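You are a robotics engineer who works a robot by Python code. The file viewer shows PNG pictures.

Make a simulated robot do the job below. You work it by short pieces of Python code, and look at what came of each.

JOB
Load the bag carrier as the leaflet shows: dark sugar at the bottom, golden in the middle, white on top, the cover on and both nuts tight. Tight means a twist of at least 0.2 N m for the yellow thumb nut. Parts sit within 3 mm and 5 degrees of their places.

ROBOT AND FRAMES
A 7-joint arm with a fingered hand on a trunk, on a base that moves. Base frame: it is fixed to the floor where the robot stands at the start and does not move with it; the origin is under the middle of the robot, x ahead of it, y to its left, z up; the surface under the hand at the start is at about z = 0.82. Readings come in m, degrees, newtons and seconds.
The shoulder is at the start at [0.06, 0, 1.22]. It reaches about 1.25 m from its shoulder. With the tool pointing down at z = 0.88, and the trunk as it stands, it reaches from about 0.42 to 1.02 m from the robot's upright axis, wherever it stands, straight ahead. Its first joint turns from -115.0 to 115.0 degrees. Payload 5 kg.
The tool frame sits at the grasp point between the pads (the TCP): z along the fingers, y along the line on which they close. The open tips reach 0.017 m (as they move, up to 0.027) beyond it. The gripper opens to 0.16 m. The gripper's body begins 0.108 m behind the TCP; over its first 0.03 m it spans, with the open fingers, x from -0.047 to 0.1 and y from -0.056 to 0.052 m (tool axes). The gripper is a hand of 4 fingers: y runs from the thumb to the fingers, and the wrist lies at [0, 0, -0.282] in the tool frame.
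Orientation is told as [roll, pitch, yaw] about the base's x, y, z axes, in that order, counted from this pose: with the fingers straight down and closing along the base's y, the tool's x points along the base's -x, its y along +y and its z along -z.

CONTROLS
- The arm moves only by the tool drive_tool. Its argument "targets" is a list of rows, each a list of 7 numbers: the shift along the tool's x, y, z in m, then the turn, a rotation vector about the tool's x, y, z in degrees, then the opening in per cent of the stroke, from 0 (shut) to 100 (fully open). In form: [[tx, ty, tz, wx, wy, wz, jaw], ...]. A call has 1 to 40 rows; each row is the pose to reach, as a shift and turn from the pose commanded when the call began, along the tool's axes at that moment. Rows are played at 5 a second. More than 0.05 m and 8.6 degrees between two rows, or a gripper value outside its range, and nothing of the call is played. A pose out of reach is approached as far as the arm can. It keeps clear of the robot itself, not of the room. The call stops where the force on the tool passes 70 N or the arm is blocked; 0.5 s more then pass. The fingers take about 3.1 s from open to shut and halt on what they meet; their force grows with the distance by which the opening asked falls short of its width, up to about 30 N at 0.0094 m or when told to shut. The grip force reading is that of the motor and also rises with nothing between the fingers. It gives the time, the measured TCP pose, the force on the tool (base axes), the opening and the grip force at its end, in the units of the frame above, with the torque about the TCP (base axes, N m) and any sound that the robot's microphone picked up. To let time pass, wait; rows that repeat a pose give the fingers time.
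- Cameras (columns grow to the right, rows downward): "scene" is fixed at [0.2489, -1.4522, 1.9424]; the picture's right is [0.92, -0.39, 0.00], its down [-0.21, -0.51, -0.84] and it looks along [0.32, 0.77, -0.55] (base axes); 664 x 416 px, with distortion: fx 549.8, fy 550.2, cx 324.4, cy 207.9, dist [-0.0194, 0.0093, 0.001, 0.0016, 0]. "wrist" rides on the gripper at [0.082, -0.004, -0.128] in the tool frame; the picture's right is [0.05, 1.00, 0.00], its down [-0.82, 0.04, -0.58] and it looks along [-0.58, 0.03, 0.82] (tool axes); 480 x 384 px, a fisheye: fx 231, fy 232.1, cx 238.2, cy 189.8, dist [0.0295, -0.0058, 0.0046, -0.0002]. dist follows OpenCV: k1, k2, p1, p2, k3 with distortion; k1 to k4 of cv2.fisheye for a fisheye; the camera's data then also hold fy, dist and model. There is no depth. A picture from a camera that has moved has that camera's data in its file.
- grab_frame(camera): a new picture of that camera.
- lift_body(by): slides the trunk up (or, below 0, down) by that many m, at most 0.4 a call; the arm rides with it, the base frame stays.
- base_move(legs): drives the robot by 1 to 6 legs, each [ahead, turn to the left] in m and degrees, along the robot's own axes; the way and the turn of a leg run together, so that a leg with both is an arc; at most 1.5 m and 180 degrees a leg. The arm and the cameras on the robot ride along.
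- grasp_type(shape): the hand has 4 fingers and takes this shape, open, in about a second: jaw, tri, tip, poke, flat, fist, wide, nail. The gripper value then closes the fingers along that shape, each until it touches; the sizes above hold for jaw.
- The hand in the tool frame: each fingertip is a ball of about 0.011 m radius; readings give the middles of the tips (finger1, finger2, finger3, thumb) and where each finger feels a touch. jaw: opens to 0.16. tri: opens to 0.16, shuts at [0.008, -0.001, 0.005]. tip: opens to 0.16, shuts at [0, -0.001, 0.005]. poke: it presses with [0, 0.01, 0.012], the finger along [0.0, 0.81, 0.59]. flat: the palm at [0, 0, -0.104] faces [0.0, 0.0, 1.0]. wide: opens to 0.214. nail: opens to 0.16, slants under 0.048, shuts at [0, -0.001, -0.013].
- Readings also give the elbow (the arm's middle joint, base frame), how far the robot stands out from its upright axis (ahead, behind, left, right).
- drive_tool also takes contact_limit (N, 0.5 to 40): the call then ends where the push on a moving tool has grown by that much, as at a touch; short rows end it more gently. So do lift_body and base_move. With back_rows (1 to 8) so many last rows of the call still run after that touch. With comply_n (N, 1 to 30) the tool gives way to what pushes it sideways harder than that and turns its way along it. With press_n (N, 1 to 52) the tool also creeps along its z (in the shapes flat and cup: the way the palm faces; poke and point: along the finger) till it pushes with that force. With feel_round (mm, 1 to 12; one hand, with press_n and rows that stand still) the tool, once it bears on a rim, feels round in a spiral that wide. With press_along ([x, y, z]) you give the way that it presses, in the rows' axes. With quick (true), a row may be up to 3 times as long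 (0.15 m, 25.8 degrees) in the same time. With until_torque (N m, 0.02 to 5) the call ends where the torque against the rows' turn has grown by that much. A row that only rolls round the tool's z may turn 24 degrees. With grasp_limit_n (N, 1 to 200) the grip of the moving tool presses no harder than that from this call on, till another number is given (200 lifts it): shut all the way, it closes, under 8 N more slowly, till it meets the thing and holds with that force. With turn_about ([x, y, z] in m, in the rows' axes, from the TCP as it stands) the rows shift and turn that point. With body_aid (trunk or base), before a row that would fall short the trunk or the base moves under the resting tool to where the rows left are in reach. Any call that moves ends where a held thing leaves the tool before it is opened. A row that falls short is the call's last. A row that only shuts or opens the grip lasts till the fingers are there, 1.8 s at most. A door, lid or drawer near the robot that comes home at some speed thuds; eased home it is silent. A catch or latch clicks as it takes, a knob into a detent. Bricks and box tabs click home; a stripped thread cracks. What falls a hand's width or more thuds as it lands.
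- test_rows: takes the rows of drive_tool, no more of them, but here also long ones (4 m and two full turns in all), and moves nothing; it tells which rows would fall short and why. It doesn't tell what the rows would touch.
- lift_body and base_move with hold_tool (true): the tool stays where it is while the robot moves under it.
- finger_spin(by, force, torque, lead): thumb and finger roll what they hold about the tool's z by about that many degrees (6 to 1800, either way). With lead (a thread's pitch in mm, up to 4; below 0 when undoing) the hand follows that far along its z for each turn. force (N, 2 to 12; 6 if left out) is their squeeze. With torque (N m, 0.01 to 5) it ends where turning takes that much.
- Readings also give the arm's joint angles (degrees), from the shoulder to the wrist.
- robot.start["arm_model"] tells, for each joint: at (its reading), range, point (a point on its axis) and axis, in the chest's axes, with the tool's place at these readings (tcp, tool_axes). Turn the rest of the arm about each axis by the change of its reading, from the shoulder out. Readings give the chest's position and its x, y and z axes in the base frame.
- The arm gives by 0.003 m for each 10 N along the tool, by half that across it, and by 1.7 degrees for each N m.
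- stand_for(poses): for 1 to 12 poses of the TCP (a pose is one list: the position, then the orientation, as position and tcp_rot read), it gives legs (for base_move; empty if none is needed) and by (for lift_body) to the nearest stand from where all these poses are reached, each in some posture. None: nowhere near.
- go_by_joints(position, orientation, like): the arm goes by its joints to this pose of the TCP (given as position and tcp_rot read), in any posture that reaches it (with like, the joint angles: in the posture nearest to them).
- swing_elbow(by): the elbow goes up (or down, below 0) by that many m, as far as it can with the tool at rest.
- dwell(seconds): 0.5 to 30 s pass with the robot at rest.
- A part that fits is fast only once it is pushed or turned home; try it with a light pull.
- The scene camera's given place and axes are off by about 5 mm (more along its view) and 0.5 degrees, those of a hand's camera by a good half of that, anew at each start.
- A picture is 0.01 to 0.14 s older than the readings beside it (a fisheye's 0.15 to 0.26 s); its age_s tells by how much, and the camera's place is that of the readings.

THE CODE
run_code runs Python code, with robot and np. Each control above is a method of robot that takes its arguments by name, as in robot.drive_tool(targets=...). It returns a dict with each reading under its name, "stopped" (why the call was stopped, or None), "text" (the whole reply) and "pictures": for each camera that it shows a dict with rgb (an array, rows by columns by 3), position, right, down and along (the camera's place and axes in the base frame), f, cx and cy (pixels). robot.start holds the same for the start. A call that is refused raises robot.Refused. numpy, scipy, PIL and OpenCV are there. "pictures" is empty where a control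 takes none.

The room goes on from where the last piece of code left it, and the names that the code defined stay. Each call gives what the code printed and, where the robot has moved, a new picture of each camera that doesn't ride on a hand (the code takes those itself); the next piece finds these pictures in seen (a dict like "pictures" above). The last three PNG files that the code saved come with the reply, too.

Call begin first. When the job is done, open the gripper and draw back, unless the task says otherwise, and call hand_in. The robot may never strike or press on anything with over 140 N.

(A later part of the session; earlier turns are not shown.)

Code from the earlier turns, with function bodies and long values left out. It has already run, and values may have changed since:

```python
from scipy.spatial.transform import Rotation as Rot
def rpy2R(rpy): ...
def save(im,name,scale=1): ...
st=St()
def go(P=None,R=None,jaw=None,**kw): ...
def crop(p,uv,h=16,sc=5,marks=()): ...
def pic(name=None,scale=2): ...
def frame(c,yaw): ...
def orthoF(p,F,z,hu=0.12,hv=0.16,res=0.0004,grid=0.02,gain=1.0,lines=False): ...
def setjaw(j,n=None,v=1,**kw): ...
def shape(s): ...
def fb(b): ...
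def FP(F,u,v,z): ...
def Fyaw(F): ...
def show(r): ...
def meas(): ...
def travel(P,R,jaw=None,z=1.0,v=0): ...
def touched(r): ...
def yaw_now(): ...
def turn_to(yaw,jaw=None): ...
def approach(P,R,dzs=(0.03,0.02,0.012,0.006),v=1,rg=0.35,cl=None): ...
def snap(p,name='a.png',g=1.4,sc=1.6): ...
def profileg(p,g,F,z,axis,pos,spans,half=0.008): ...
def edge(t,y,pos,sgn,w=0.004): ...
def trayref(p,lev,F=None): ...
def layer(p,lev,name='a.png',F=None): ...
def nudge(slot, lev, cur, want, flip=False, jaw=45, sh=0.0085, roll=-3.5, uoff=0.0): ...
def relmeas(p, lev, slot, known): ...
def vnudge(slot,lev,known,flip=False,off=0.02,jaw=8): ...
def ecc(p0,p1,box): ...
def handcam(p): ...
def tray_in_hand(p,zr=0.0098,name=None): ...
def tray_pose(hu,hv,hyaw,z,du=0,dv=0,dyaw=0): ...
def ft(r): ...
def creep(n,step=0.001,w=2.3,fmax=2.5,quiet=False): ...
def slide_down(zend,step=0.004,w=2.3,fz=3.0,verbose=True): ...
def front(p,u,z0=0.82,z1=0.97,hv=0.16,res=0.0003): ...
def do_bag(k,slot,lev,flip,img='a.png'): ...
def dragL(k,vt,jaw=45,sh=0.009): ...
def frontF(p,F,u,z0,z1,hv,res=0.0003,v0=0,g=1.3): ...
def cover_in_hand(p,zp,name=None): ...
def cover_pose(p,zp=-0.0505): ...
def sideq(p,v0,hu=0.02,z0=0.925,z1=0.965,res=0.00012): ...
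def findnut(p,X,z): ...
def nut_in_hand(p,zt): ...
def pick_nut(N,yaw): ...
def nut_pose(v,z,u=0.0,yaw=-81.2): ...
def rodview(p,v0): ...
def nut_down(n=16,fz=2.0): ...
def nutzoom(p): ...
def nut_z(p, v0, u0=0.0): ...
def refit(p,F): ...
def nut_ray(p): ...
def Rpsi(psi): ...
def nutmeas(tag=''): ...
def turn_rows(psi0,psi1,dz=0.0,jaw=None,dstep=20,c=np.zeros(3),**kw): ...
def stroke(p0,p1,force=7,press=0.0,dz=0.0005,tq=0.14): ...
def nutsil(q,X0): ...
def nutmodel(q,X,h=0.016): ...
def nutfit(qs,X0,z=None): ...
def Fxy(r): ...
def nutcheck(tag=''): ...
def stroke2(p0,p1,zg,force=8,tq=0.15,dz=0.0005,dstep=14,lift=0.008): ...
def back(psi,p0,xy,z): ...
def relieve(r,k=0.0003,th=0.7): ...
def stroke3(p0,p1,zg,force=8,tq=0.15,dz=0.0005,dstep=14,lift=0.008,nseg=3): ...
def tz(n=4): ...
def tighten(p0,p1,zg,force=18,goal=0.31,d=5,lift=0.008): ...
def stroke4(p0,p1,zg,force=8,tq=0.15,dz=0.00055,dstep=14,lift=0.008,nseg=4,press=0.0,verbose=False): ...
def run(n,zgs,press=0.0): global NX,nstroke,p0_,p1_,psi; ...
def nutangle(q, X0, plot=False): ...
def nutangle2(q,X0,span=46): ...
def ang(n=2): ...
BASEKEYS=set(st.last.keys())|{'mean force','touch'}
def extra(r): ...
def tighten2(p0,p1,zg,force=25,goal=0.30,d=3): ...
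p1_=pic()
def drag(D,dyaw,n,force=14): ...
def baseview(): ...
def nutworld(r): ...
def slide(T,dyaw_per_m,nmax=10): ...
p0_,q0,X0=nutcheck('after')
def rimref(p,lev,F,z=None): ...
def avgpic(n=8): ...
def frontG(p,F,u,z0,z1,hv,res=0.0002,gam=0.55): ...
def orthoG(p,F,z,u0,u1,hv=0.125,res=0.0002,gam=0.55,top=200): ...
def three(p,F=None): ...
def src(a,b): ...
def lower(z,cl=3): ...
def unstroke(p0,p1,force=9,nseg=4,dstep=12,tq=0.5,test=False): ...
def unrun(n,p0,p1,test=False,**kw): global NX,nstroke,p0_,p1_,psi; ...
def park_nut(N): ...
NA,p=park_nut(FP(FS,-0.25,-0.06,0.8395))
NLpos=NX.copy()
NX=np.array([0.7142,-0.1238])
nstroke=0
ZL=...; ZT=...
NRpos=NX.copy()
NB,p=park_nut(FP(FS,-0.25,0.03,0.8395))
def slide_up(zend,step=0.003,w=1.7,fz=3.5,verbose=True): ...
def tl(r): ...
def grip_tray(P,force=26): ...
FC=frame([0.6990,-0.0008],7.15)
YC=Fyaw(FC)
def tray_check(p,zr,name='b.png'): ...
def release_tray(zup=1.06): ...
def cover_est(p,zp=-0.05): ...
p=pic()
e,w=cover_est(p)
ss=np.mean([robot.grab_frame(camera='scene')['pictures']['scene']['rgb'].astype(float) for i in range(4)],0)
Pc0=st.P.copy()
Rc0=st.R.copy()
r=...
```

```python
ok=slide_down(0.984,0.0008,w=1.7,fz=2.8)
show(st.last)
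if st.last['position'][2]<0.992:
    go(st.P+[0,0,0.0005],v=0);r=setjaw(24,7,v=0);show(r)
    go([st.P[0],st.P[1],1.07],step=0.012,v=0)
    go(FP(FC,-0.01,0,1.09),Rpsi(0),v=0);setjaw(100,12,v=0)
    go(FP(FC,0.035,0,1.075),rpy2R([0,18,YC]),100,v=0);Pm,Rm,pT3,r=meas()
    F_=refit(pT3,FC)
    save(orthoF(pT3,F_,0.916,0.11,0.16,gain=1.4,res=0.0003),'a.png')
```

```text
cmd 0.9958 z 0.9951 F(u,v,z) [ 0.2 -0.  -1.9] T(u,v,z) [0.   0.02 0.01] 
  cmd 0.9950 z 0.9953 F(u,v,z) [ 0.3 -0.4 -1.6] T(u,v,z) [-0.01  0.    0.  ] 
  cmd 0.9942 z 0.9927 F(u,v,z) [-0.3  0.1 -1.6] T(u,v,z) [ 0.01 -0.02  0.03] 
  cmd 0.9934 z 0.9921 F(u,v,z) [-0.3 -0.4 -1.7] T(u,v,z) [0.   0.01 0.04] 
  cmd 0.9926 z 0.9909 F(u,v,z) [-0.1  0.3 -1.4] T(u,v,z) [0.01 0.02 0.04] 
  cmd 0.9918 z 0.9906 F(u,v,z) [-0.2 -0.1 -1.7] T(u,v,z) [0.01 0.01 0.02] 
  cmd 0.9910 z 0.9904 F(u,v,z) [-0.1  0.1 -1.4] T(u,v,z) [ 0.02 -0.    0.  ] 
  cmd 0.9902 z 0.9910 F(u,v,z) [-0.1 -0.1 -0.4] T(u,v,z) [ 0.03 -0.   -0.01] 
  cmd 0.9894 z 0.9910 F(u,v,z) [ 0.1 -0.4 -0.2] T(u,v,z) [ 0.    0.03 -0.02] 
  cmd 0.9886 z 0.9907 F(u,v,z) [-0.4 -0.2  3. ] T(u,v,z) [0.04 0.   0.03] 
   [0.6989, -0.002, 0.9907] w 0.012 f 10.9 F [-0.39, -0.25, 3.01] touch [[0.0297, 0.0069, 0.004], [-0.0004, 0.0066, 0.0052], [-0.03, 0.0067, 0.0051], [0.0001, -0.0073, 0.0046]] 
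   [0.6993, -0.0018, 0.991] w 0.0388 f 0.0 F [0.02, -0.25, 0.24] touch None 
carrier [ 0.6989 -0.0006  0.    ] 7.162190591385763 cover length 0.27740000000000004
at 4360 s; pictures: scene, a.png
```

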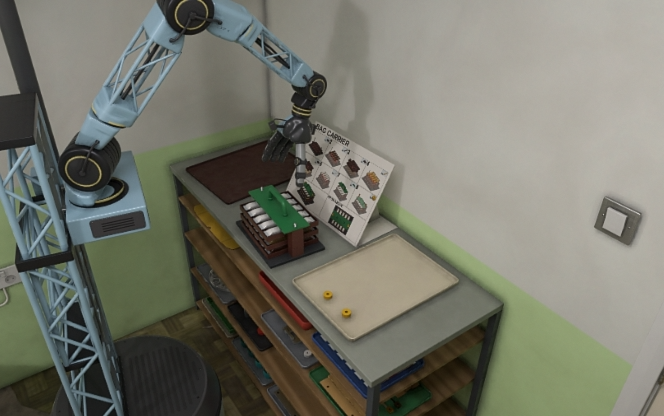

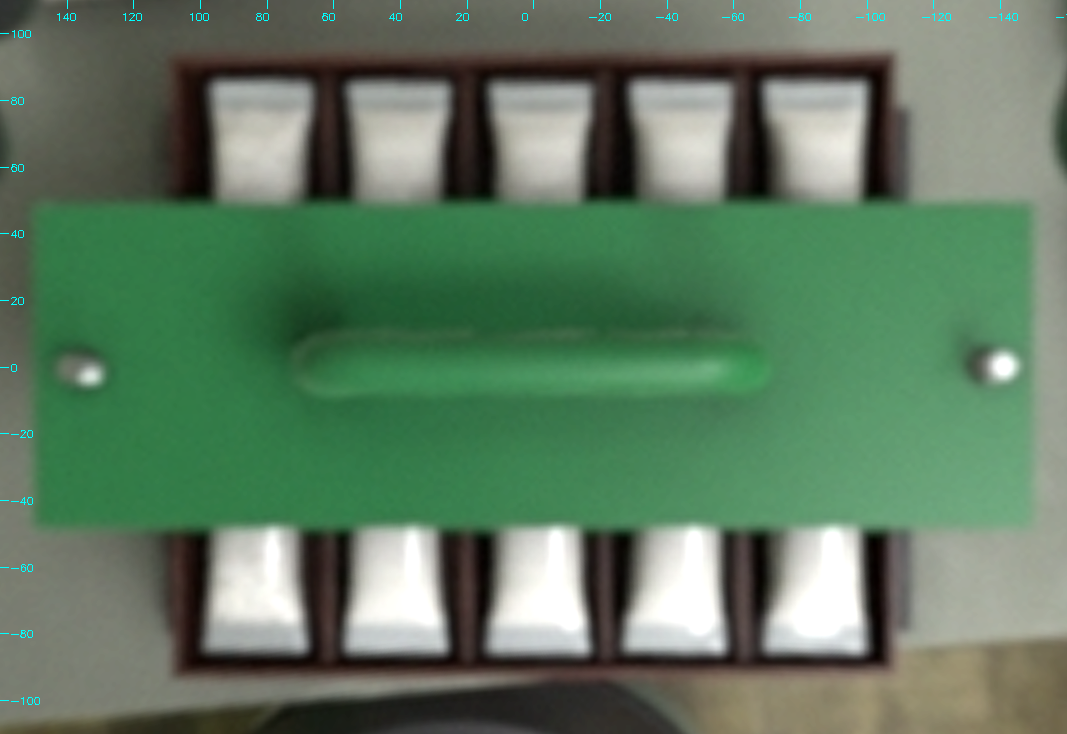

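```python
FC=frame((NLpos+NRpos)/2,7.18);YC=Fyaw(FC)
def fetch_nut(N):
    Rn=rpy2R([0,0,-80])
    go([st.P[0],st.P[1],1.08],rpy2R([0,0,yaw_now()]),v=0)
    travel([N[0],N[1],1.06],Rn,z=1.06)
    p=approach([N[0],N[1],0.885],Rn,dzs=(0.06,0.03,0.01),cl=4,v=0)
    X,s=findnut(p,N,0.8395);print(X,s)
    p,ztn=pick_nut(X,-80)
    assert len(touched(st.last))==2 or st.last['grip_width']>0.018
    go([st.P[0],st.P[1],1.05],v=0,step=0.02)
    return p
go(FP(FC,0,-0.05,1.1),Rpsi(0),v=0);shape('tip');setjaw(24,v=0)
p=fetch_nut(NA);NH=nut_in_hand(p,0.0035)[0];print(NH);imn=nutzoom(p)
P,R=nut_pose(0.1244,1.005,yaw=YC-90)
go([P[0],P[1],1.05],R,v=0,step=0.025)
p=approach(P,R,dzs=(0.03,0.015,0.005,0.0),cl=4,v=0);Pm,Rm,pA,r=meas();imA=rodview(pA,0.1244)
r,psi=turn_rows(-90,25,dstep=15,contact_limit=4)
p=approach(nut_pose(0.1244,1.005,yaw=YC+25)[0],Rpsi(25),dzs=(0.002,0.0,0.0),v=0);Pm,Rm,pB,r=meas();imB=rodview(pB,0.1244);print(r['grip_width'],nut_in_hand(pB,0.0035))
save(np.hstack([imA,imB]),'a.png');save(np.hstack([imn,nutzoom(pB)]),'b.png',0.7)
```

```text
[ 0.7519 -0.4337  0.8395] 44.54479261829198
[ 0.7513 -0.4331  0.8395] 39.41013537971631
[ 0.7512 -0.4335  0.8395] 38.188092958495126
   [0.7514, -0.4341, 0.8465] w 0.0326 f 0.2 F [-0.5, -0.1, 0.0] touch None 
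   [0.7528, -0.4333, 0.8431] w 0.0326 f 0.0 F [-0.41, 0.2, 0.3] touch [None, None, None, [0.006, -0.0326, 0.0193]] 
   [0.7527, -0.4321, 0.843] w 0.0223 f 7.1 F [0.03, -0.15, 0.07] touch [None, [-0.0002, 0.0117, 0.0061], None, [-0.0002, -0.0149, 0.0043]] 
[[0.0298, 0.0948, 0.0044], [0.0003, 0.0207, 0.0063], [-0.0306, 0.097, 0.0042], [-0.0004, -0.0244, 0.0041]]
   [0.7506, -0.4334, 0.8846] w 0.0223 f 7.2 F [-0.2, 0.24, -0.38] touch [None, [0.0005, 0.0124, 0.0068], None, [0.0005, -0.0131, 0.0042]] 
zt 0.0045999999999998264 (array([-0.0021, -0.0001]), np.float64(32.86814033171149)) (array([-0.002 , -0.0001]), np.float64(40.12825561849466))
[-0.0013 -0.0001]
0.0224 (array([-0.0001, -0.0005]), np.float64(36.324086359665884))
at 4413 s; pictures: scene, a.png, b.png
```

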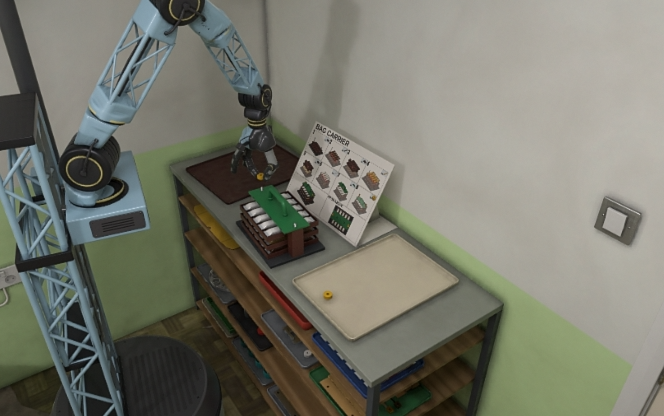

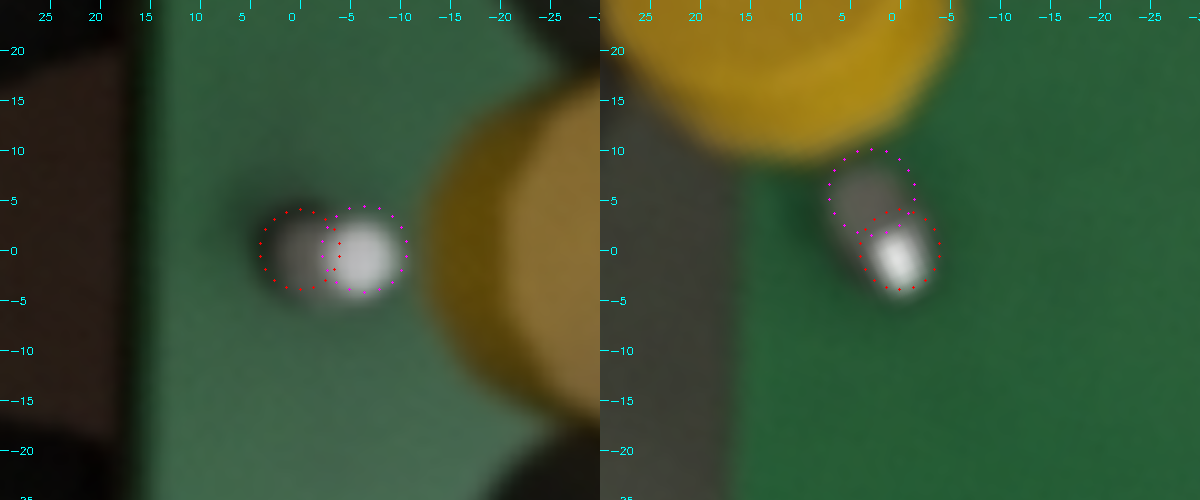

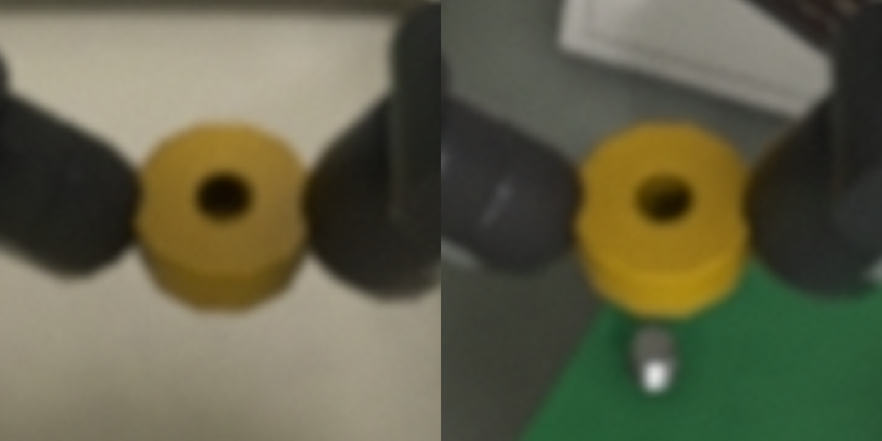

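```python
NH=np.array([-0.0008,-0.0002])
P,R=nut_pose(0.1245,0.974,u=-0.0007,yaw=YC+25)
p=approach(P,R,dzs=(0.018,0.009,0.003,0.0),cl=3,v=0)
r=robot.dwell(seconds=1);st.last=r;print(ft(r));im0=nutzoom(pic())
nut_down(n=22,fz=1.5)
p=pic();print(nut_in_hand(p,0.0035),st.last['grip_width']);save(np.hstack([im0,nutzoom(p)]),'a.png',0.7)
```

```text
z 0.9742 F(u,v,z) [-0.1  0.1  0.1] T(u,v,z) [ 0.01 -0.   -0.01]
  cmd 0.9734 z 0.9741 F(u,v,z) [ 0.2  0.  -0.1] T(u,v,z) [-0.01  0.02 -0.03] [None, 0.0056, None, 0.0039]
  cmd 0.9727 z 0.9731 F(u,v,z) [-0.  -0.   0.1] T(u,v,z) [-0.02 -0.02 -0.02] [None, 0.006, None, 0.0033]
  cmd 0.9720 z 0.9723 F(u,v,z) [ 0.  -0.2 -0.1] T(u,v,z) [ 0.   -0.04  0.03] [None, 0.0062, None, 0.0037]
  cmd 0.9713 z 0.9729 F(u,v,z) [ 0.1  0.1 -0.3] T(u,v,z) [0.03 0.01 0.06] [None, 0.0055, None, 0.0047]
  cmd 0.9706 z 0.9729 F(u,v,z) [ 0.  -0.2  0.2] T(u,v,z) [ 0.01  0.03 -0.03] [None, 0.0059, None, 0.0043]
  cmd 0.9699 z 0.9706 F(u,v,z) [ 0.1 -0.1 -0.1] T(u,v,z) [-0.01 -0.01  0.02] [None, 0.0066, None, 0.0039]
  cmd 0.9692 z 0.9706 F(u,v,z) [ 0.1 -0.1 -0.1] T(u,v,z) [0.   0.   0.01] [None, 0.0064, None, 0.0034]
  cmd 0.9685 z 0.9703 F(u,v,z) [ 0.3  0.2 -0.5] T(u,v,z) [-0.01  0.01 -0.03] [None, 0.0069, None, 0.0039]
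  cmd 0.9678 z 0.9686 F(u,v,z) [ 0.1  0.1 -0.2] T(u,v,z) [ 0.    0.01 -0.02] [None, 0.006, None, 0.0042]
  cmd 0.9671 z 0.9686 F(u,v,z) [-0.2 -0.3 -0. ] T(u,v,z) [-0.01  0.02  0.02] [None, 0.0069, None, 0.0041]
  cmd 0.9664 z 0.9682 F(u,v,z) [-0.2  0.  -0.3] T(u,v,z) [-0.01  0.01 -0.01] [None, 0.0059, None, 0.0041]
  cmd 0.9657 z 0.9681 F(u,v,z) [ 0.1 -0.4 -0.1] T(u,v,z) [ 0.01 -0.01  0.03] [None, 0.0062, None, 0.0043]
  cmd 0.9650 z 0.9665 F(u,v,z) [ 0.6  1.8 -2.6] T(u,v,z) [0.   0.02 0.01] [None, 0.0063, None, 0.0037]
  cmd 0.9647 z 0.9665 F(u,v,z) [ 0.7  1.3 -2.5] T(u,v,z) [ 0.    0.02 -0.01] [None, 0.0061, None, 0.0044]
  cmd 0.9644 z 0.9662 F(u,v,z) [ 0.2  0.7 -0.6] T(u,v,z) [0.   0.01 0.02] [None, 0.0062, None, 0.0044]
  cmd 0.9641 z 0.9662 F(u,v,z) [ 0.1  0.3 -0.6] T(u,v,z) [0.02 0.04 0.  ] [None, 0.0054, None, 0.0039]
  cmd 0.9634 z 0.9660 F(u,v,z) [-1.8  0.6  0.4] T(u,v,z) [-0.01  0.03 -0.04] [None, 0.0063, None, 0.0046]
  cmd 0.9631 z 0.9647 F(u,v,z) [ 0.8 -0.9  2.2] T(u,v,z) [ 0.01  0.05 -0.02] [None, 0.0059, None, 0.0035]
  cmd 0.9628 z 0.9647 F(u,v,z) [ 1.2 -1.1  2.3] T(u,v,z) [ 0.04 -0.02  0.01] [None, 0.0055, None, 0.0043]
  cmd 0.9625 z 0.9650 F(u,v,z) [ 0.5 -1.2  3.7] T(u,v,z) [-0.   -0.03  0.  ] [None, 0.0062, None, 0.0039]
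  cmd 0.9622 z 0.9647 F(u,v,z) [1.1 0.4 5.4] T(u,v,z) [ 0.02 -0.02 -0.01] [None, 0.0066, None, 0.0041]
(array([-0.0007, -0.0006]), np.float64(31.471936318470725)) 0.0201
at 4449 s; pictures: scene, a.png
```

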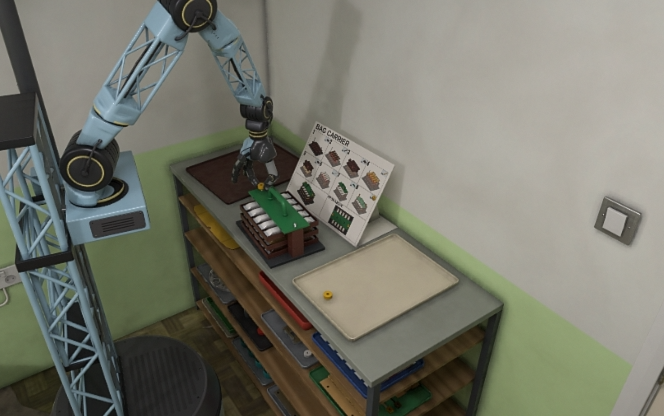

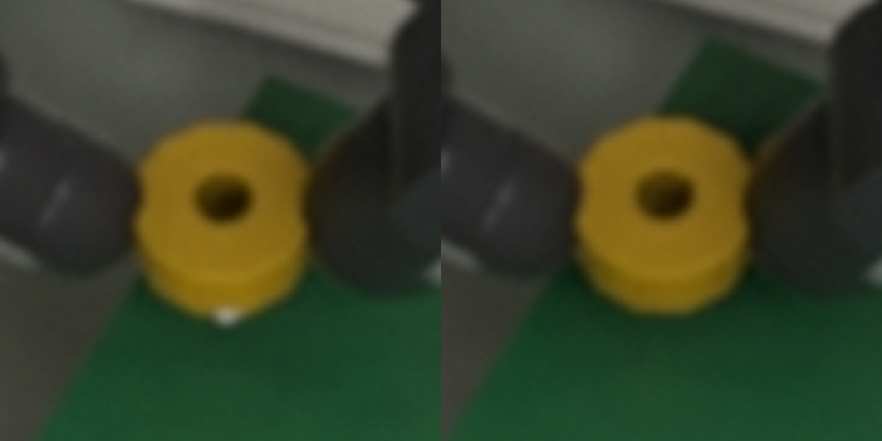

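```python
def first_stroke(p0,p1):
    global psi
    r=st.last
    if r['mean force'][2]>3: go(st.P+[0,0,0.0006],v=0);r=robot.dwell(seconds=0.6)
    psi=p0;P0=st.P.copy()
    for pe in np.linspace(p0,p1,5)[1:]:
        relieve(r)
        r,psi=turn_rows(psi,pe,dz=0.00014,dstep=13,until_torque=0.14);s=r['stopped']
        r=robot.dwell(seconds=0.6);print('   at %.0f'%psi,ft(r),'w',r['grip_width'],touched(r),((st.P-P0)*1e3).round(1),s or '')
        if s: break
    setjaw(23,4,v=0);go([st.P[0],st.P[1],0.972],v=0,step=0.004)
    return nutcheck('after')
def run2(n,p0,p1,press=0.0,force=8):
    global psi,NX,p0_,p1_,nstroke
    for i in range(n):
        back(psi,p0,NX,ZL+0.009)
        p0_,q0,X0=nutcheck('before')
        if np.linalg.norm(X0[:2]-NX)>0.0045: print('off');s='off';break
        ok,s,psi,d=stroke4(p0,p1,ZL,press=press,force=force);nstroke+=1
        p1_,q1,X1=nutcheck('after');X=nutfit([q0,q1],[NX[0],NX[1],ZT])[0];print(' stroke',nstroke,'fit',X,'NX',NX)
        if s or not ok: s=s or 'grip';break
        NX=0.6*(NX+0.5*d[:2])+0.4*X[:2]
    save(np.hstack([crop({'rgb':np.ascontiguousarray(x['rgb'][::-1,::-1])},(243.,212.),70,4) for x in (p0_,p1_)]),'a.png')
    return s
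ZT=0.9635;ZL=0.9635;nstroke=1;NX=NLpos.copy()
first_stroke(25,-130)
s=run2(2,30,-130,press=0.0005)
if not s: ZT=0.962;ZL=0.963;s=run2(2,30,-130)
```

```text
at -14 z 0.9660 F(u,v,z) [-2.  -1.4  3.4] T(u,v,z) [0.04 0.   0.  ] w 0.0196 [1, 3] [ 0.4 -0.1 -0.1] 
   at -52 z 0.9656 F(u,v,z) [0.6 1.9 2.7] T(u,v,z) [ 0.   -0.06  0.06] w 0.0203 [1, 3] [-0.2 -0.6 -0.3] 
   at -91 z 0.9661 F(u,v,z) [ 1.9 -0.6  2.3] T(u,v,z) [ 0.01 -0.02  0.02] w 0.0202 [1, 3] [-0.1  0.  -0.4] 
   at -130 z 0.9644 F(u,v,z) [0.3 0.5 3.2] T(u,v,z) [-0.   -0.01  0.03] w 0.0203 [1, 3] [ 0.5 -0.1 -0.6] 
  after nut in tool xy [-0.6  0.4] area [0.93] z 0.9744 F(u,v,z) [ 0.1 -0.6  0.4] T(u,v,z) [ 0.01  0.03 -0.01] []
  before nut in tool xy [0.5 0.5] area [0.99] z 0.9740 F(u,v,z) [ 0.1 -0.2  0.2] T(u,v,z) [-0.01  0.01 -0.01] []
  gripped z 0.9636 F(u,v,z) [-0.1  0.8  0.2] T(u,v,z) [ 0.02  0.02 -0.04] w 0.0215 [1, 3] tips y 0.0213 -0.0231
   at -10 z 0.9627 F(u,v,z) [-0.7 -0.2 -0.2] T(u,v,z) [ 0.05 -0.01  0.06] w 0.0212 [-0.   0.2 -0.6] 
   at -50 z 0.9641 F(u,v,z) [-0.7 -0.3  0.4] T(u,v,z) [ 0.05 -0.01 -0.01] w 0.0212 [-0.3  0.1 -0.8] 
   at -90 z 0.9640 F(u,v,z) [ 0.1 -0.8  0.1] T(u,v,z) [-0.   -0.02  0.04] w 0.0211 [-0.5  0.  -0.9] 
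   at -130 z 0.9621 F(u,v,z) [-0.1 -0.   0. ] T(u,v,z) [0.   0.01 0.  ] w 0.0211 [-0.4 -0.2 -1. ] 
  after nut in tool xy [0.7 1.1] area [0.92] z 0.9738 F(u,v,z) [ 0.1 -0.1  0.3] T(u,v,z) [ 0.01 -0.03  0.  ] []
 stroke 2 fit [0.6837 0.1225 0.9627] NX [0.6835 0.1226]
  before nut in tool xy [0.6 0.5] area [0.97] z 0.9734 F(u,v,z) [-0.2  0.4 -0.3] T(u,v,z) [ 0.01  0.03 -0.01] []
  gripped z 0.9629 F(u,v,z) [-0.2  2.   0.1] T(u,v,z) [ 0.02 -0.   -0.04] w 0.0216 [1, 3] tips y 0.0211 -0.0242
   at -10 z 0.9627 F(u,v,z) [-0.1 -0.4  0.6] T(u,v,z) [0.03 0.02 0.04] w 0.0214 [-0.1  0.6 -0.6] 
   at -50 z 0.9626 F(u,v,z) [ 0.8 -1.4  0. ] T(u,v,z) [ 0.    0.01 -0.01] w 0.0217 [-0.1  0.6 -0.8] 
   at -90 z 0.9639 F(u,v,z) [-0.8 -0.4 -0.2] T(u,v,z) [ 0.05 -0.01  0.02] w 0.0216 [ 0.1  0.2 -0.9] 
   at -130 z 0.9616 F(u,v,z) [ 0.9 -2.3  1.2] T(u,v,z) [-0.02 -0.01  0.02] w 0.0213 [-0.1  0.  -1. ] 
  after nut in tool xy [0.8 1.6] area [0.92] z 0.9732 F(u,v,z) [-0.4 -0.2 -0.2] T(u,v,z) [-0.   -0.04 -0.02] []
 stroke 3 fit [0.6841 0.1224 0.9621] NX [0.6834 0.1225]
  before nut in tool xy [0.3 1.1] area [0.99] z 0.9734 F(u,v,z) [ 0.4 -0.  -0. ] T(u,v,z) [ 0.    0.01 -0.01] []
  gripped z 0.9633 F(u,v,z) [-0.3  1.3 -0.3] T(u,v,z) [-0.01  0.02 -0.03] w 0.0242 [1, 3] tips y 0.022 -0.0246
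   at -10 z 0.9632 F(u,v,z) [-0.5 -0.2  0.3] T(u,v,z) [0.02 0.03 0.05] w 0.0235 [-0.1  0.4 -0.1] 
   at -50 z 0.9638 F(u,v,z) [-0.1 -0.6  0.2] T(u,v,z) [-0.07 -0.    0.01] w 0.0234 [-0.1  0.4 -0.3] 
   at -90 z 0.9632 F(u,v,z) [ 0.8 -3.5  0. ] T(u,v,z) [-0.   -0.02  0.01] w 0.0233 [-0.1  0.4 -0.4] 
   at -130 z 0.9623 F(u,v,z) [-1.2  2.   0.2] T(u,v,z) [ 0.    0.04 -0.01] w 0.0233 [ 0.2 -0.4 -0.6] 
  after nut in tool xy [ 0.6 -1.4] area [0.93] z 0.9717 F(u,v,z) [-0.1 -0.  -0.1] T(u,v,z) [ 0.04  0.   -0.03] []
 stroke 4 fit [0.6829 0.1232 0.9617] NX [0.6837 0.1224]
  before nut in tool xy [0.  1.3] area [0.98] z 0.9732 F(u,v,z) [-0.1  0.1  0.3] T(u,v,z) [-0.04 -0.    0.03] []
  gripped z 0.9635 F(u,v,z) [-0.1 -0.2  0. ] T(u,v,z) [ 0.01 -0.   -0.03] w 0.023 [1, 3] tips y 0.0221 -0.0229
   at -10 z 0.9621 F(u,v,z) [-0.6 -0.1  0. ] T(u,v,z) [ 0.01 -0.    0.02] w 0.0226 [ 0.   0.  -0.1] 
   at -50 z 0.9621 F(u,v,z) [-3.2  1.4  0.4] T(u,v,z) [-0.03  0.01  0.03] w 0.0221 [ 0.   0.  -0.3] 
   at -90 z 0.9626 F(u,v,z) [-0.9 -0.2 -0.1] T(u,v,z) [-0.01  0.02  0.01] w 0.0213 [-0.8  0.3 -0.4] 
   at -130 z 0.9620 F(u,v,z) [-1.1  0.   0.1] T(u,v,z) [-0.02 -0.03  0.02] w 0.0212 [-1.1  0.2 -0.6] 
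  after nut in tool xy [1.8 0.7] area [0.91] z 0.9748 F(u,v,z) [-0.1  0.1  0.2] T(u,v,z) [ 0.03 -0.02 -0.03] []
 stroke 5 fit [0.6834 0.1237 0.961 ] NX [0.6834 0.1226]
at 4547 s; pictures: scene, a.png
```

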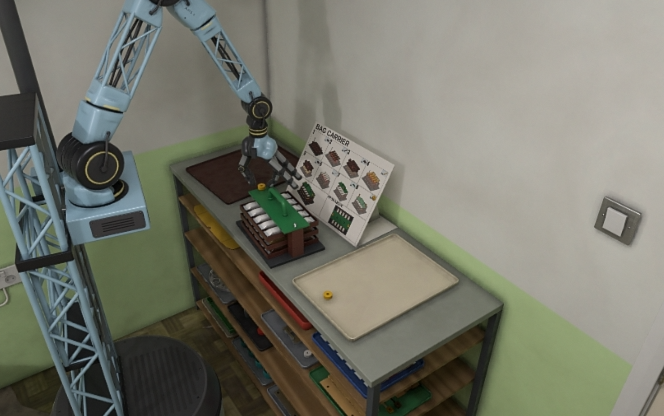

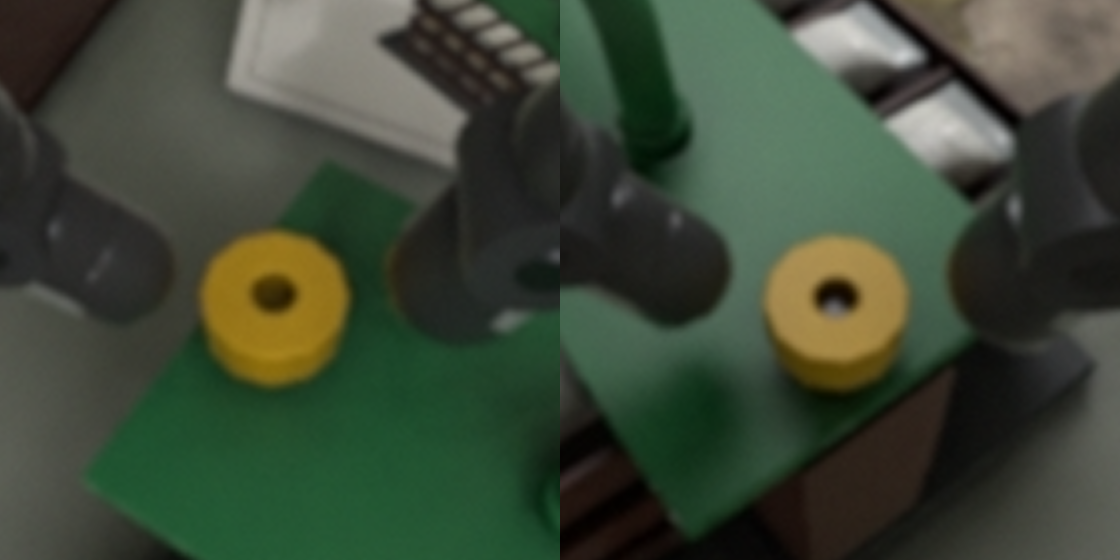

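```python
ZT=0.960;ZL=0.9624
s=run2(7,30,-130);print(s)
```

```text
before nut in tool xy [0.1 0.7] area [0.98] z 0.9737 F(u,v,z) [0.3 0.  0.3] T(u,v,z) [-0.   -0.01  0.01] []
  gripped z 0.9603 F(u,v,z) [-0.   0.   0.2] T(u,v,z) [ 0.03 -0.    0.02] w 0.0227 [1, 3] tips y 0.0211 -0.0253
   at -10 z 0.9612 F(u,v,z) [0.8 1.3 0.4] T(u,v,z) [0.05 0.01 0.  ] w 0.0227 [ 0.   0.  -0.1] 
   at -50 z 0.9610 F(u,v,z) [-0.1 -0.8  0.1] T(u,v,z) [0.01 0.03 0.04] w 0.023 [ 0.2  0.4 -0.3] 
   at -90 z 0.9609 F(u,v,z) [-0.3 -0.9  0.3] T(u,v,z) [-0.01 -0.01  0.01] w 0.023 [ 0.2  0.2 -0.4] 
   at -130 z 0.9609 F(u,v,z) [ 0.7 -0.2  0.1] T(u,v,z) [0.   0.01 0.02] w 0.0228 [ 0.1 -0.1 -0.6] 
  after nut in tool xy [-0.2  0.1] area [0.92] z 0.9745 F(u,v,z) [-0.3  0.1 -0.2] T(u,v,z) [-0.02  0.02  0.02] []
 stroke 6 fit [0.6829 0.1233 0.9602] NX [0.6831 0.1231]
  before nut in tool xy [-0.6  0.5] area [0.98] z 0.9738 F(u,v,z) [ 0.3 -0.1 -0. ] T(u,v,z) [0.04 0.   0.  ] []
  gripped z 0.9632 F(u,v,z) [-0.5  0.2  0.1] T(u,v,z) [-0.02  0.04 -0.01] w 0.0225 [1, 3] tips y 0.0223 -0.0239
   at -10 z 0.9615 F(u,v,z) [-1.1 -0.   2.5] T(u,v,z) [-0.01  0.02  0.01] w 0.0224 [ 0.   0.  -0.1] 
   at -50 z 0.9619 F(u,v,z) [ 0.  -1.5  0.6] T(u,v,z) [ 0.04 -0.03  0.01] w 0.0218 [-0.3 -0.  -0.3] 
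   at -90 z 0.9628 F(u,v,z) [ 2.3 -1.   2.2] T(u,v,z) [ 0.01 -0.05  0.02] w 0.0214 [-0.3 -0.5 -0.4] 
   at -130 z 0.9628 F(u,v,z) [-0.9 -0.3  0.2] T(u,v,z) [-0.02 -0.03  0.  ] w 0.0214 [ 0.5 -0.7 -0.6] 
  after nut in tool xy [ 1.1 -0.7] area [0.93] z 0.9730 F(u,v,z) [-0.2 -0.1 -0.1] T(u,v,z) [ 0.02 -0.01 -0.03] []
 stroke 7 fit [0.6834 0.1238 0.9599] NX [0.6831 0.1232]
  before nut in tool xy [1.  0.9] area [0.98] z 0.9733 F(u,v,z) [-0.   0.2  0.1] T(u,v,z) [0.02 0.01 0.02] []
  gripped z 0.9617 F(u,v,z) [-0.5  1.   0. ] T(u,v,z) [0.01 0.06 0.04] w 0.0228 [1, 3] tips y 0.0215 -0.024
   at -10 z 0.9617 F(u,v,z) [-0.5 -0.1 -0. ] T(u,v,z) [-0.01  0.    0.  ] w 0.0221 [-0.2  0.3 -0.1] 
   at -50 z 0.9621 F(u,v,z) [-0.5 -1.3 -0.4] T(u,v,z) [-0.02  0.03  0.02] w 0.0225 [-0.2  0.3 -0.3] 
   at -90 z 0.9622 F(u,v,z) [ 0.7  1.2 -0.1] T(u,v,z) [-0.01 -0.02  0.02] w 0.0225 [-0.3 -0.1 -0.4] 
   at -130 z 0.9625 F(u,v,z) [-0.3 -2.  -0. ] T(u,v,z) [-0.02 -0.04  0.  ] w 0.0224 [-0.1  0.2 -0.6] 
  after nut in tool xy [0.9 1.5] area [0.92] z 0.9720 F(u,v,z) [-0.3 -0.1 -0.1] T(u,v,z) [0.   0.   0.02] []
 stroke 8 fit [0.6837 0.1233 0.9582] NX [0.6834 0.1232]
  before nut in tool xy [0.3 0.8] area [0.98] z 0.9735 F(u,v,z) [-0.1  0.1 -0.1] T(u,v,z) [ 0.05 -0.03  0.02] []
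  gripped z 0.9621 F(u,v,z) [0.2 0.1 0.1] T(u,v,z) [ 0.02  0.03 -0.02] w 0.0228 [1, 3] tips y 0.0203 -0.0242
   at -10 z 0.9620 F(u,v,z) [-0.6  0.1  0. ] T(u,v,z) [0.02 0.03 0.01] w 0.0227 [ 0.   0.  -0.1] 
   at -50 z 0.9614 F(u,v,z) [ 0.4 -0.7  0.1] T(u,v,z) [ 0.04 -0.07  0.  ] w 0.0227 [ 0.   0.  -0.3] 
   at -90 z 0.9611 F(u,v,z) [-0.5 -0.9  0.2] T(u,v,z) [-0.   -0.02 -0.01] w 0.0227 [ 0.1 -0.2 -0.4] 
   at -130 z 0.9612 F(u,v,z) [ 0.1 -1.1 -0. ] T(u,v,z) [-0.03  0.01  0.  ] w 0.0228 [ 0.  -0.5 -0.6] 
  after nut in tool xy [0.3 0. ] area [0.92] z 0.9733 F(u,v,z) [ 0.1  0.1 -0.1] T(u,v,z) [ 0.01 -0.02 -0.03] []
 stroke 9 fit [0.6832 0.1234 0.9599] NX [0.6834 0.1233]
  before nut in tool xy [0.5 0.7] area [0.97] z 0.9740 F(u,v,z) [-0.   0.1  0.1] T(u,v,z) [ 0.05 -0.03  0.  ] []
  gripped z 0.9622 F(u,v,z) [-0.1  0.8  0. ] T(u,v,z) [ 0.02 -0.02 -0.04] w 0.0216 [1, 3] tips y 0.0212 -0.0237
   at -10 z 0.9621 F(u,v,z) [1.1 0.7 0.9] T(u,v,z) [0.   0.   0.02] w 0.0211 [-0.1  0.2 -0.1] 
   at -50 z 0.9623 F(u,v,z) [ 0.3 -2.   0.2] T(u,v,z) [0.   0.03 0.07] w 0.0209 [ 0.3  0.5 -0.3] 
   at -90 z 0.9637 F(u,v,z) [0.  0.6 0.5] T(u,v,z) [-0.01  0.01  0.1 ] w 0.0206 [ 0.4 -0.1 -0.4] 
   at -130 z 0.9630 F(u,v,z) [-0.4  0.  -0.2] T(u,v,z) [-0.   -0.03  0.09] w 0.0208 [ 0.4 -0.1 -0.6] 
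  after nut in tool xy [0.3 0.1] area [0.89] z 0.9739 F(u,v,z) [ 0.2  0.  -0.3] T(u,v,z) [ 0.02 -0.    0.  ] []
 stroke 10 fit [0.6833 0.1234 0.9592] NX [0.6833 0.1232]
  before nut in tool xy [1.5 0.8] area [0.95] z 0.9750 F(u,v,z) [ 0.1 -0.2 -0.2] T(u,v,z) [-0.01  0.03  0.  ] []
  gripped z 0.9626 F(u,v,z) [ 0.  -0.5  0.1] T(u,v,z) [-0.   -0.01 -0.04] w 0.0221 [1, 3] tips y 0.0219 -0.023
   at -10 z 0.9625 F(u,v,z) [ 2.2 -2.   0.1] T(u,v,z) [-0.03 -0.02  0.08] w 0.0225 [ 0.   0.  -0.1] 
   at -50 z 0.9627 F(u,v,z) [-0.2 -1.5  0.4] T(u,v,z) [-0.02 -0.01  0.14] w 0.0226 [ 0.7 -0.5 -0.3] 
   at -90 z 0.9628 F(u,v,z) [-1.5 -4.7  1.1] T(u,v,z) [-0.02  0.03  0.17] w 0.0226 [ 0.7 -1.  -0.4] 
  after nut in tool xy [ 2.  -0.8] area [0.92] z 0.9732 F(u,v,z) [ 0.1 -0.2  0.1] T(u,v,z) [-0.01 -0.01  0.  ] []
 stroke 11 fit [0.6829 0.1235 0.9584] NX [0.6835 0.1232]
torque/force
at 4676 s; pictures: scene, a.png
```

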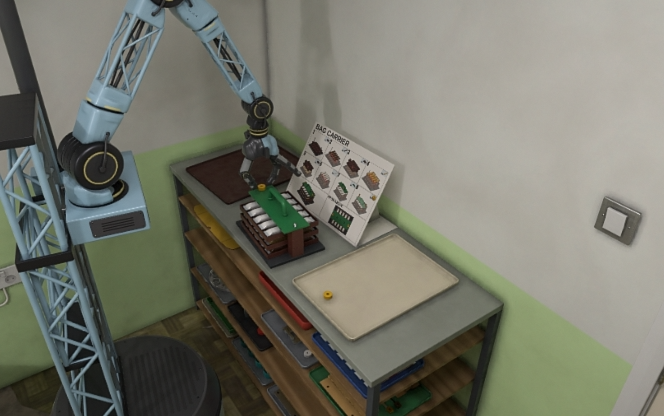

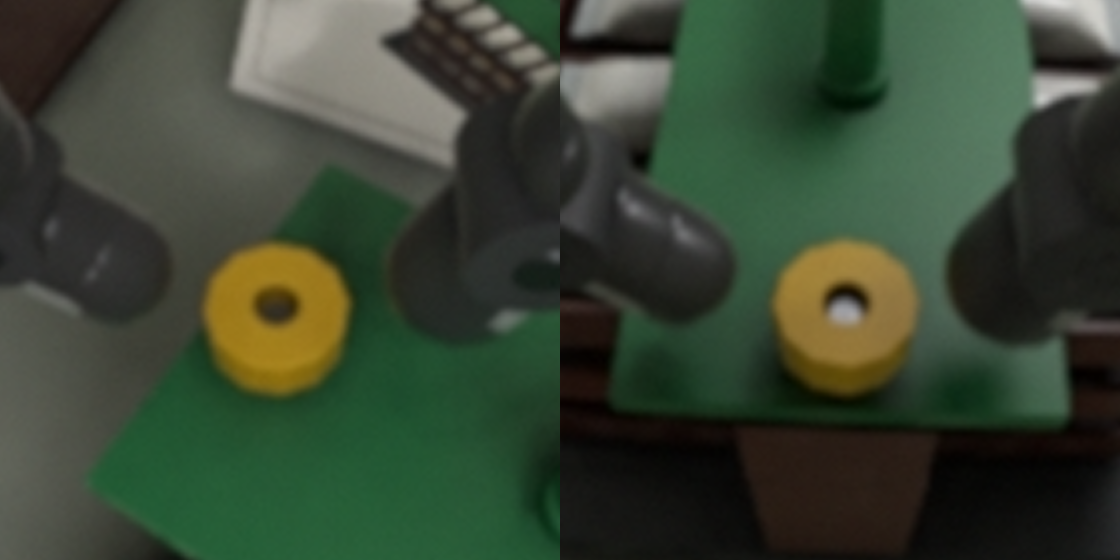

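```python
BASEKEYS|={"joints allow a turn about the tool's z of",'stops so far'}
ZT=0.959;ZL=0.9622
back(psi,-45,NX,0.971);p0_,q0,X0=nutcheck('before')
psi=tighten2(-45,-125,0.9622,force=24,goal=0.325,d=5)
```

```text
before nut in tool xy [ 2.  -0.2] area [0.92] z 0.9746 F(u,v,z) [ 0.3 -0.2 -0.4] T(u,v,z) [-0.01 -0.01  0.01] []
  zero 0.007 [ 0.2  0.2 -0.1] [] nut 13.0 (12.6/13.3 a 0.09/0.11)
  gripped 0.055 z 0.9614 F(u,v,z) [-1.6 -0.8 -0.3] T(u,v,z) [-0.01 -0.02  0.04] w 0.0221 f 23.9 nut 11.2 (11.9/10.5 a 0.09/0.10)
   at -50 (yaw -42.2) T 0.19 -> 0.227 z 0.9616 F(u,v,z) [0.9 2.2 0.2] T(u,v,z) [ 0.04 -0.03  0.2 ] w 0.0216 f 24.1 nut 9.9 (9.5/10.3 a 0.12/0.09)   
   at -55 (yaw -47.4) T 0.21 -> 0.217 z 0.9618 F(u,v,z) [-1.6 -2.6  0.1] T(u,v,z) [-0.   -0.02  0.21] w 0.0215 f 23.9 nut 5.1 (4.1/5.9 a 0.08/0.12)   
   at -60 (yaw -52.4) T 0.24 -> 0.260 z 0.9618 F(u,v,z) [-1.9 -3.6 -0.1] T(u,v,z) [ 0.03 -0.03  0.26] w 0.0215 f 24.2 nut 1.2 (1.1/1.4 a 0.09/0.11)   
   at -65 (yaw -57.6) T 0.25 -> 0.257 z 0.9619 F(u,v,z) [-0.6 -1.3 -0. ] T(u,v,z) [ 0.05 -0.03  0.28] w 0.0215 f 23.8 nut 26.7 (25.5/27.9 a 0.11/0.11)   
   at -70 (yaw -62.5) T 0.28 -> 0.247 z 0.9625 F(u,v,z) [-0.  -0.3  0.1] T(u,v,z) [ 0.08 -0.02  0.25] w 0.0214 f 24.6 nut 26.8 (25.3/28.1 a 0.14/0.15)   
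   at -75 (yaw -67.8) T 0.15 -> 0.143 z 0.9623 F(u,v,z) [ 2.3 -2.2  0. ] T(u,v,z) [-0.   -0.08  0.15] w 0.0212 f 24.0 nut 26.4 (24.6/27.6 a 0.08/0.11)   
   at -80 (yaw -72.7) T 0.17 -> 0.190 z 0.9627 F(u,v,z) [ 2.2 -2.4 -0.2] T(u,v,z) [ 0.04 -0.03  0.18] w 0.0211 f 23.3 nut 25.9 (25.0/26.9 a 0.13/0.12)   
   at -85 (yaw -77.6) T 0.22 -> 0.177 z 0.9626 F(u,v,z) [-1.5 -3.1 -0.9] T(u,v,z) [-0.01  0.04  0.18] w 0.0209 f 23.8 nut 26.5 (26.0/27.0 a 0.15/0.11)   
   at -90 (yaw -82.3) T 0.22 -> 0.250 z 0.9624 F(u,v,z) [ 1.7 -0.9  0.1] T(u,v,z) [-0.01  0.03  0.29] w 0.0209 f 23.9 nut 24.2 (23.3/25.2 a 0.13/0.11)   
   at -95 (yaw -87.4) T 0.31 -> 0.277 z 0.9621 F(u,v,z) [-0.2 -1.1  3.6] T(u,v,z) [0.   0.04 0.26] w 0.0209 f 24.4 nut 20.7 (19.0/22.3 a 0.12/0.13)   
   at -100 (yaw -92.4) T 0.27 -> 0.300 z 0.9621 F(u,v,z) [-0.6 -0.7  3.4] T(u,v,z) [0.   0.02 0.3 ] w 0.0209 f 24.5 nut 16.3 (15.3/17.1 a 0.10/0.14)   
   at -105 (yaw -97.4) T 0.34 -> 0.333 z 0.9621 F(u,v,z) [-2.5  0.1  3.1] T(u,v,z) [0.02 0.06 0.35] w 0.0212 f 24.0 nut 13.3 (11.7/15.2 a 0.13/0.11)
at 4725 s; pictures: scene
```

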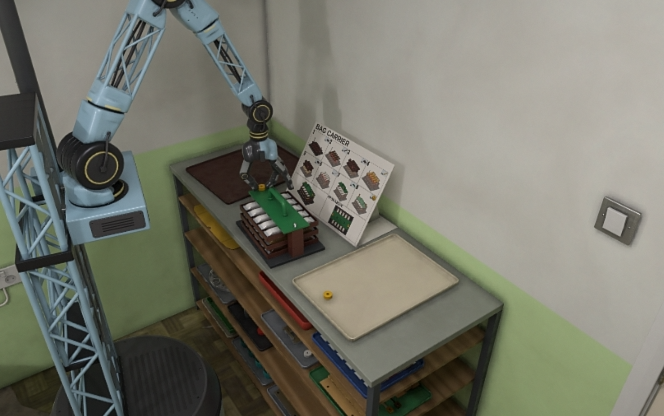

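```python
r,psi=turn_rows(psi,psi+3,dstep=2)
setjaw(24,5,v=0);r=robot.dwell(seconds=0.5);print(ft(r),touched(r))
go([st.P[0],st.P[1],0.972],v=0,step=0.004);robot.dwell(seconds=0.5);angL=ang(3);print(angL)
p=fetch_nut(NB);NH=nut_in_hand(p,0.0035)[0];print(NH);imn=nutzoom(p)
P,R=nut_pose(-0.1244,1.005,yaw=YC-180)
turn_to(YC-135)
go([P[0],P[1],1.05],R,v=0,step=0.025,astep=8)
p=approach(P,R,dzs=(0.03,0.015,0.005,0.0),cl=4,v=0);Pm,Rm,pA,r=meas();imA=rodview(pA,-0.1244)
r,psi=turn_rows(-180,-60,dstep=15,contact_limit=4)
p=approach(nut_pose(-0.1244,1.005,yaw=YC-60)[0],Rpsi(-60),dzs=(0.002,0.0,0.0),v=0);Pm,Rm,pB,r=meas();imB=rodview(pB,-0.1244);print(r['grip_width'],nut_in_hand(pB,0.0035))
save(np.hstack([imA,imB]),'a.png');save(np.hstack([imn,nutzoom(pB)]),'b.png',0.7)
```

```text
z 0.9619 F(u,v,z) [-0.1 -0.5 -0. ] T(u,v,z) [-0.02  0.01  0.02] []
nut 14.6 (13.9/15.2 a 0.10/0.12)
[ 0.7317 -0.3462  0.8395] 41.99753308077311
[ 0.7318 -0.3463  0.8395] 36.87072262272772
[ 0.7332 -0.3468  0.8395] 36.76152609985386
   [0.7354, -0.3461, 0.8462] w 0.0341 f 0.0 F [0.3, -0.1, 0.1] touch None 
   [0.7335, -0.3452, 0.8431] w 0.0341 f 0.1 F [0.08, 0.36, 0.42] touch None 
   [0.7335, -0.3452, 0.843] w 0.0244 f 7.0 F [0.01, 0.01, 0.11] touch [None, [0.0003, 0.0122, 0.0058], None, [0.0003, -0.0147, 0.0038]] 
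[[0.0303, 0.0958, 0.0041], [0.0002, 0.0204, 0.0053], [-0.03, 0.0961, 0.0039], [0.0002, -0.0247, 0.0039]]
   [0.7329, -0.3452, 0.8817] w 0.0244 f 7.4 F [0.28, 0.35, -0.2] touch [None, [-0.0001, 0.0114, 0.006], None, [0.0003, -0.014, 0.0049]] 
zt 0.0025999999999997137 (array([ 0.0008, -0.0005]), np.float64(36.22150501154752)) (array([ 0.0009, -0.0005]), np.float64(36.08119453414628))
[ 0.0003 -0.0005]
0.0236 (array([ 0.0009, -0.0001]), np.float64(36.60739764749573))
at 4777 s; pictures: scene, a.png, b.png
```

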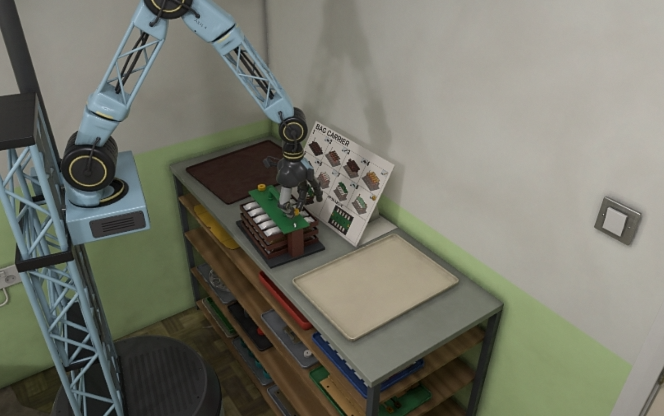

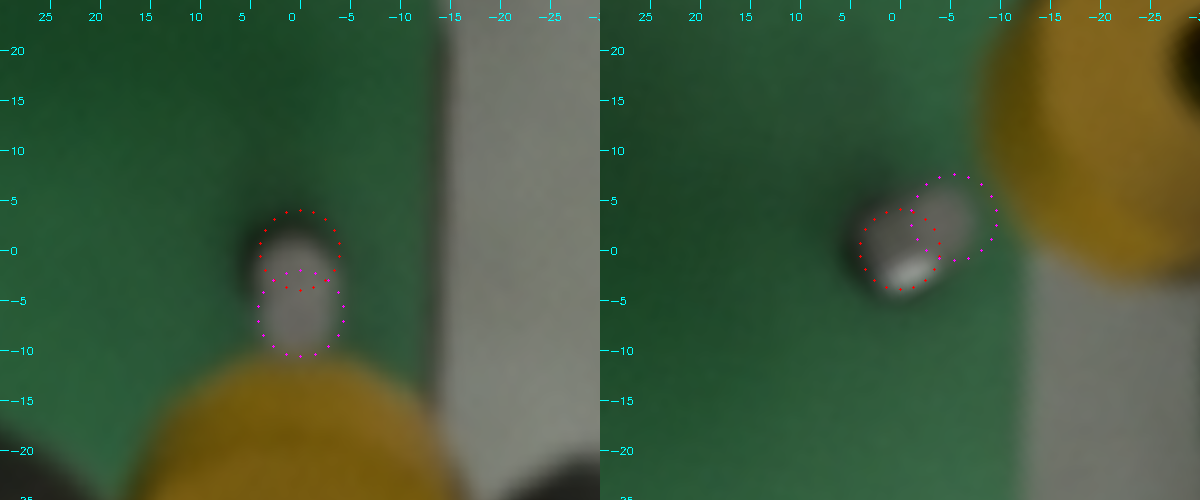

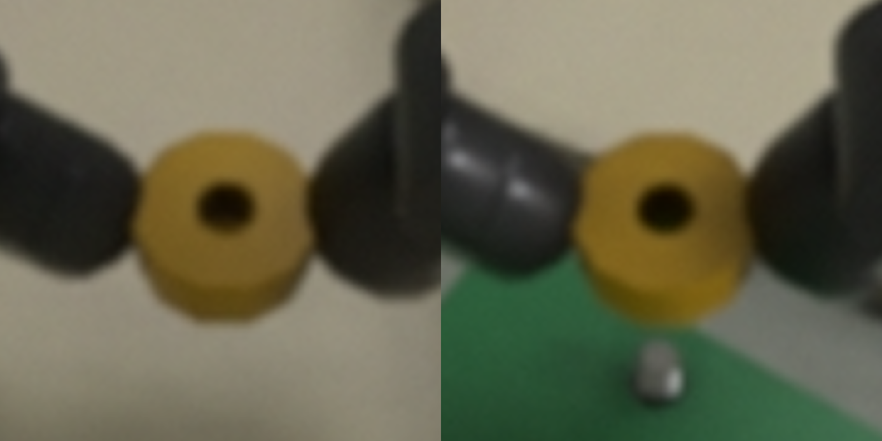

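```python
NH=np.array([0.0004,-0.0003])
P,R=nut_pose(-0.1238,0.973,u=-0.0003,yaw=YC-60)
p=approach(P,R,dzs=(0.018,0.009,0.003,0.0),cl=3,v=0)
r=robot.dwell(seconds=1);st.last=r;print(ft(r));im0=nutzoom(pic())
nut_down(n=22,fz=1.5)
p=pic();print(nut_in_hand(p,0.0035),st.last['grip_width']);save(np.hstack([im0,nutzoom(p)]),'a.png',0.7)
```

```text
z 0.9733 F(u,v,z) [ 0.2  0.2 -0.4] T(u,v,z) [ 0.02 -0.02  0.01]
  cmd 0.9722 z 0.9733 F(u,v,z) [-0.3 -0.1 -0. ] T(u,v,z) [-0.02  0.01 -0.01] [None, 0.0059, None, 0.0045]
  cmd 0.9715 z 0.9712 F(u,v,z) [0.4 0.1 0.5] T(u,v,z) [ 0.02 -0.02 -0.01] [None, 0.0055, None, 0.0038]
  cmd 0.9708 z 0.9712 F(u,v,z) [-0.   0.   0.7] T(u,v,z) [-0.04  0.01  0.01] [None, 0.0062, None, 0.0039]
  cmd 0.9701 z 0.9712 F(u,v,z) [0.2 0.2 1.1] T(u,v,z) [-0.02  0.    0.  ] [None, 0.0064, None, 0.0036]
  cmd 0.9694 z 0.9707 F(u,v,z) [1.4 0.1 2.7] T(u,v,z) [-0.01 -0.06  0.01] [None, 0.0058, None, 0.0046]
  cmd 0.9691 z 0.9706 F(u,v,z) [0.5 0.  2.9] T(u,v,z) [-0.01 -0.03  0.03] [None, 0.006, None, 0.0044]
(array([ 0.0004, -0.0005]), np.float64(39.16774126303205)) 0.0232
at 4792 s; pictures: scene, a.png
```

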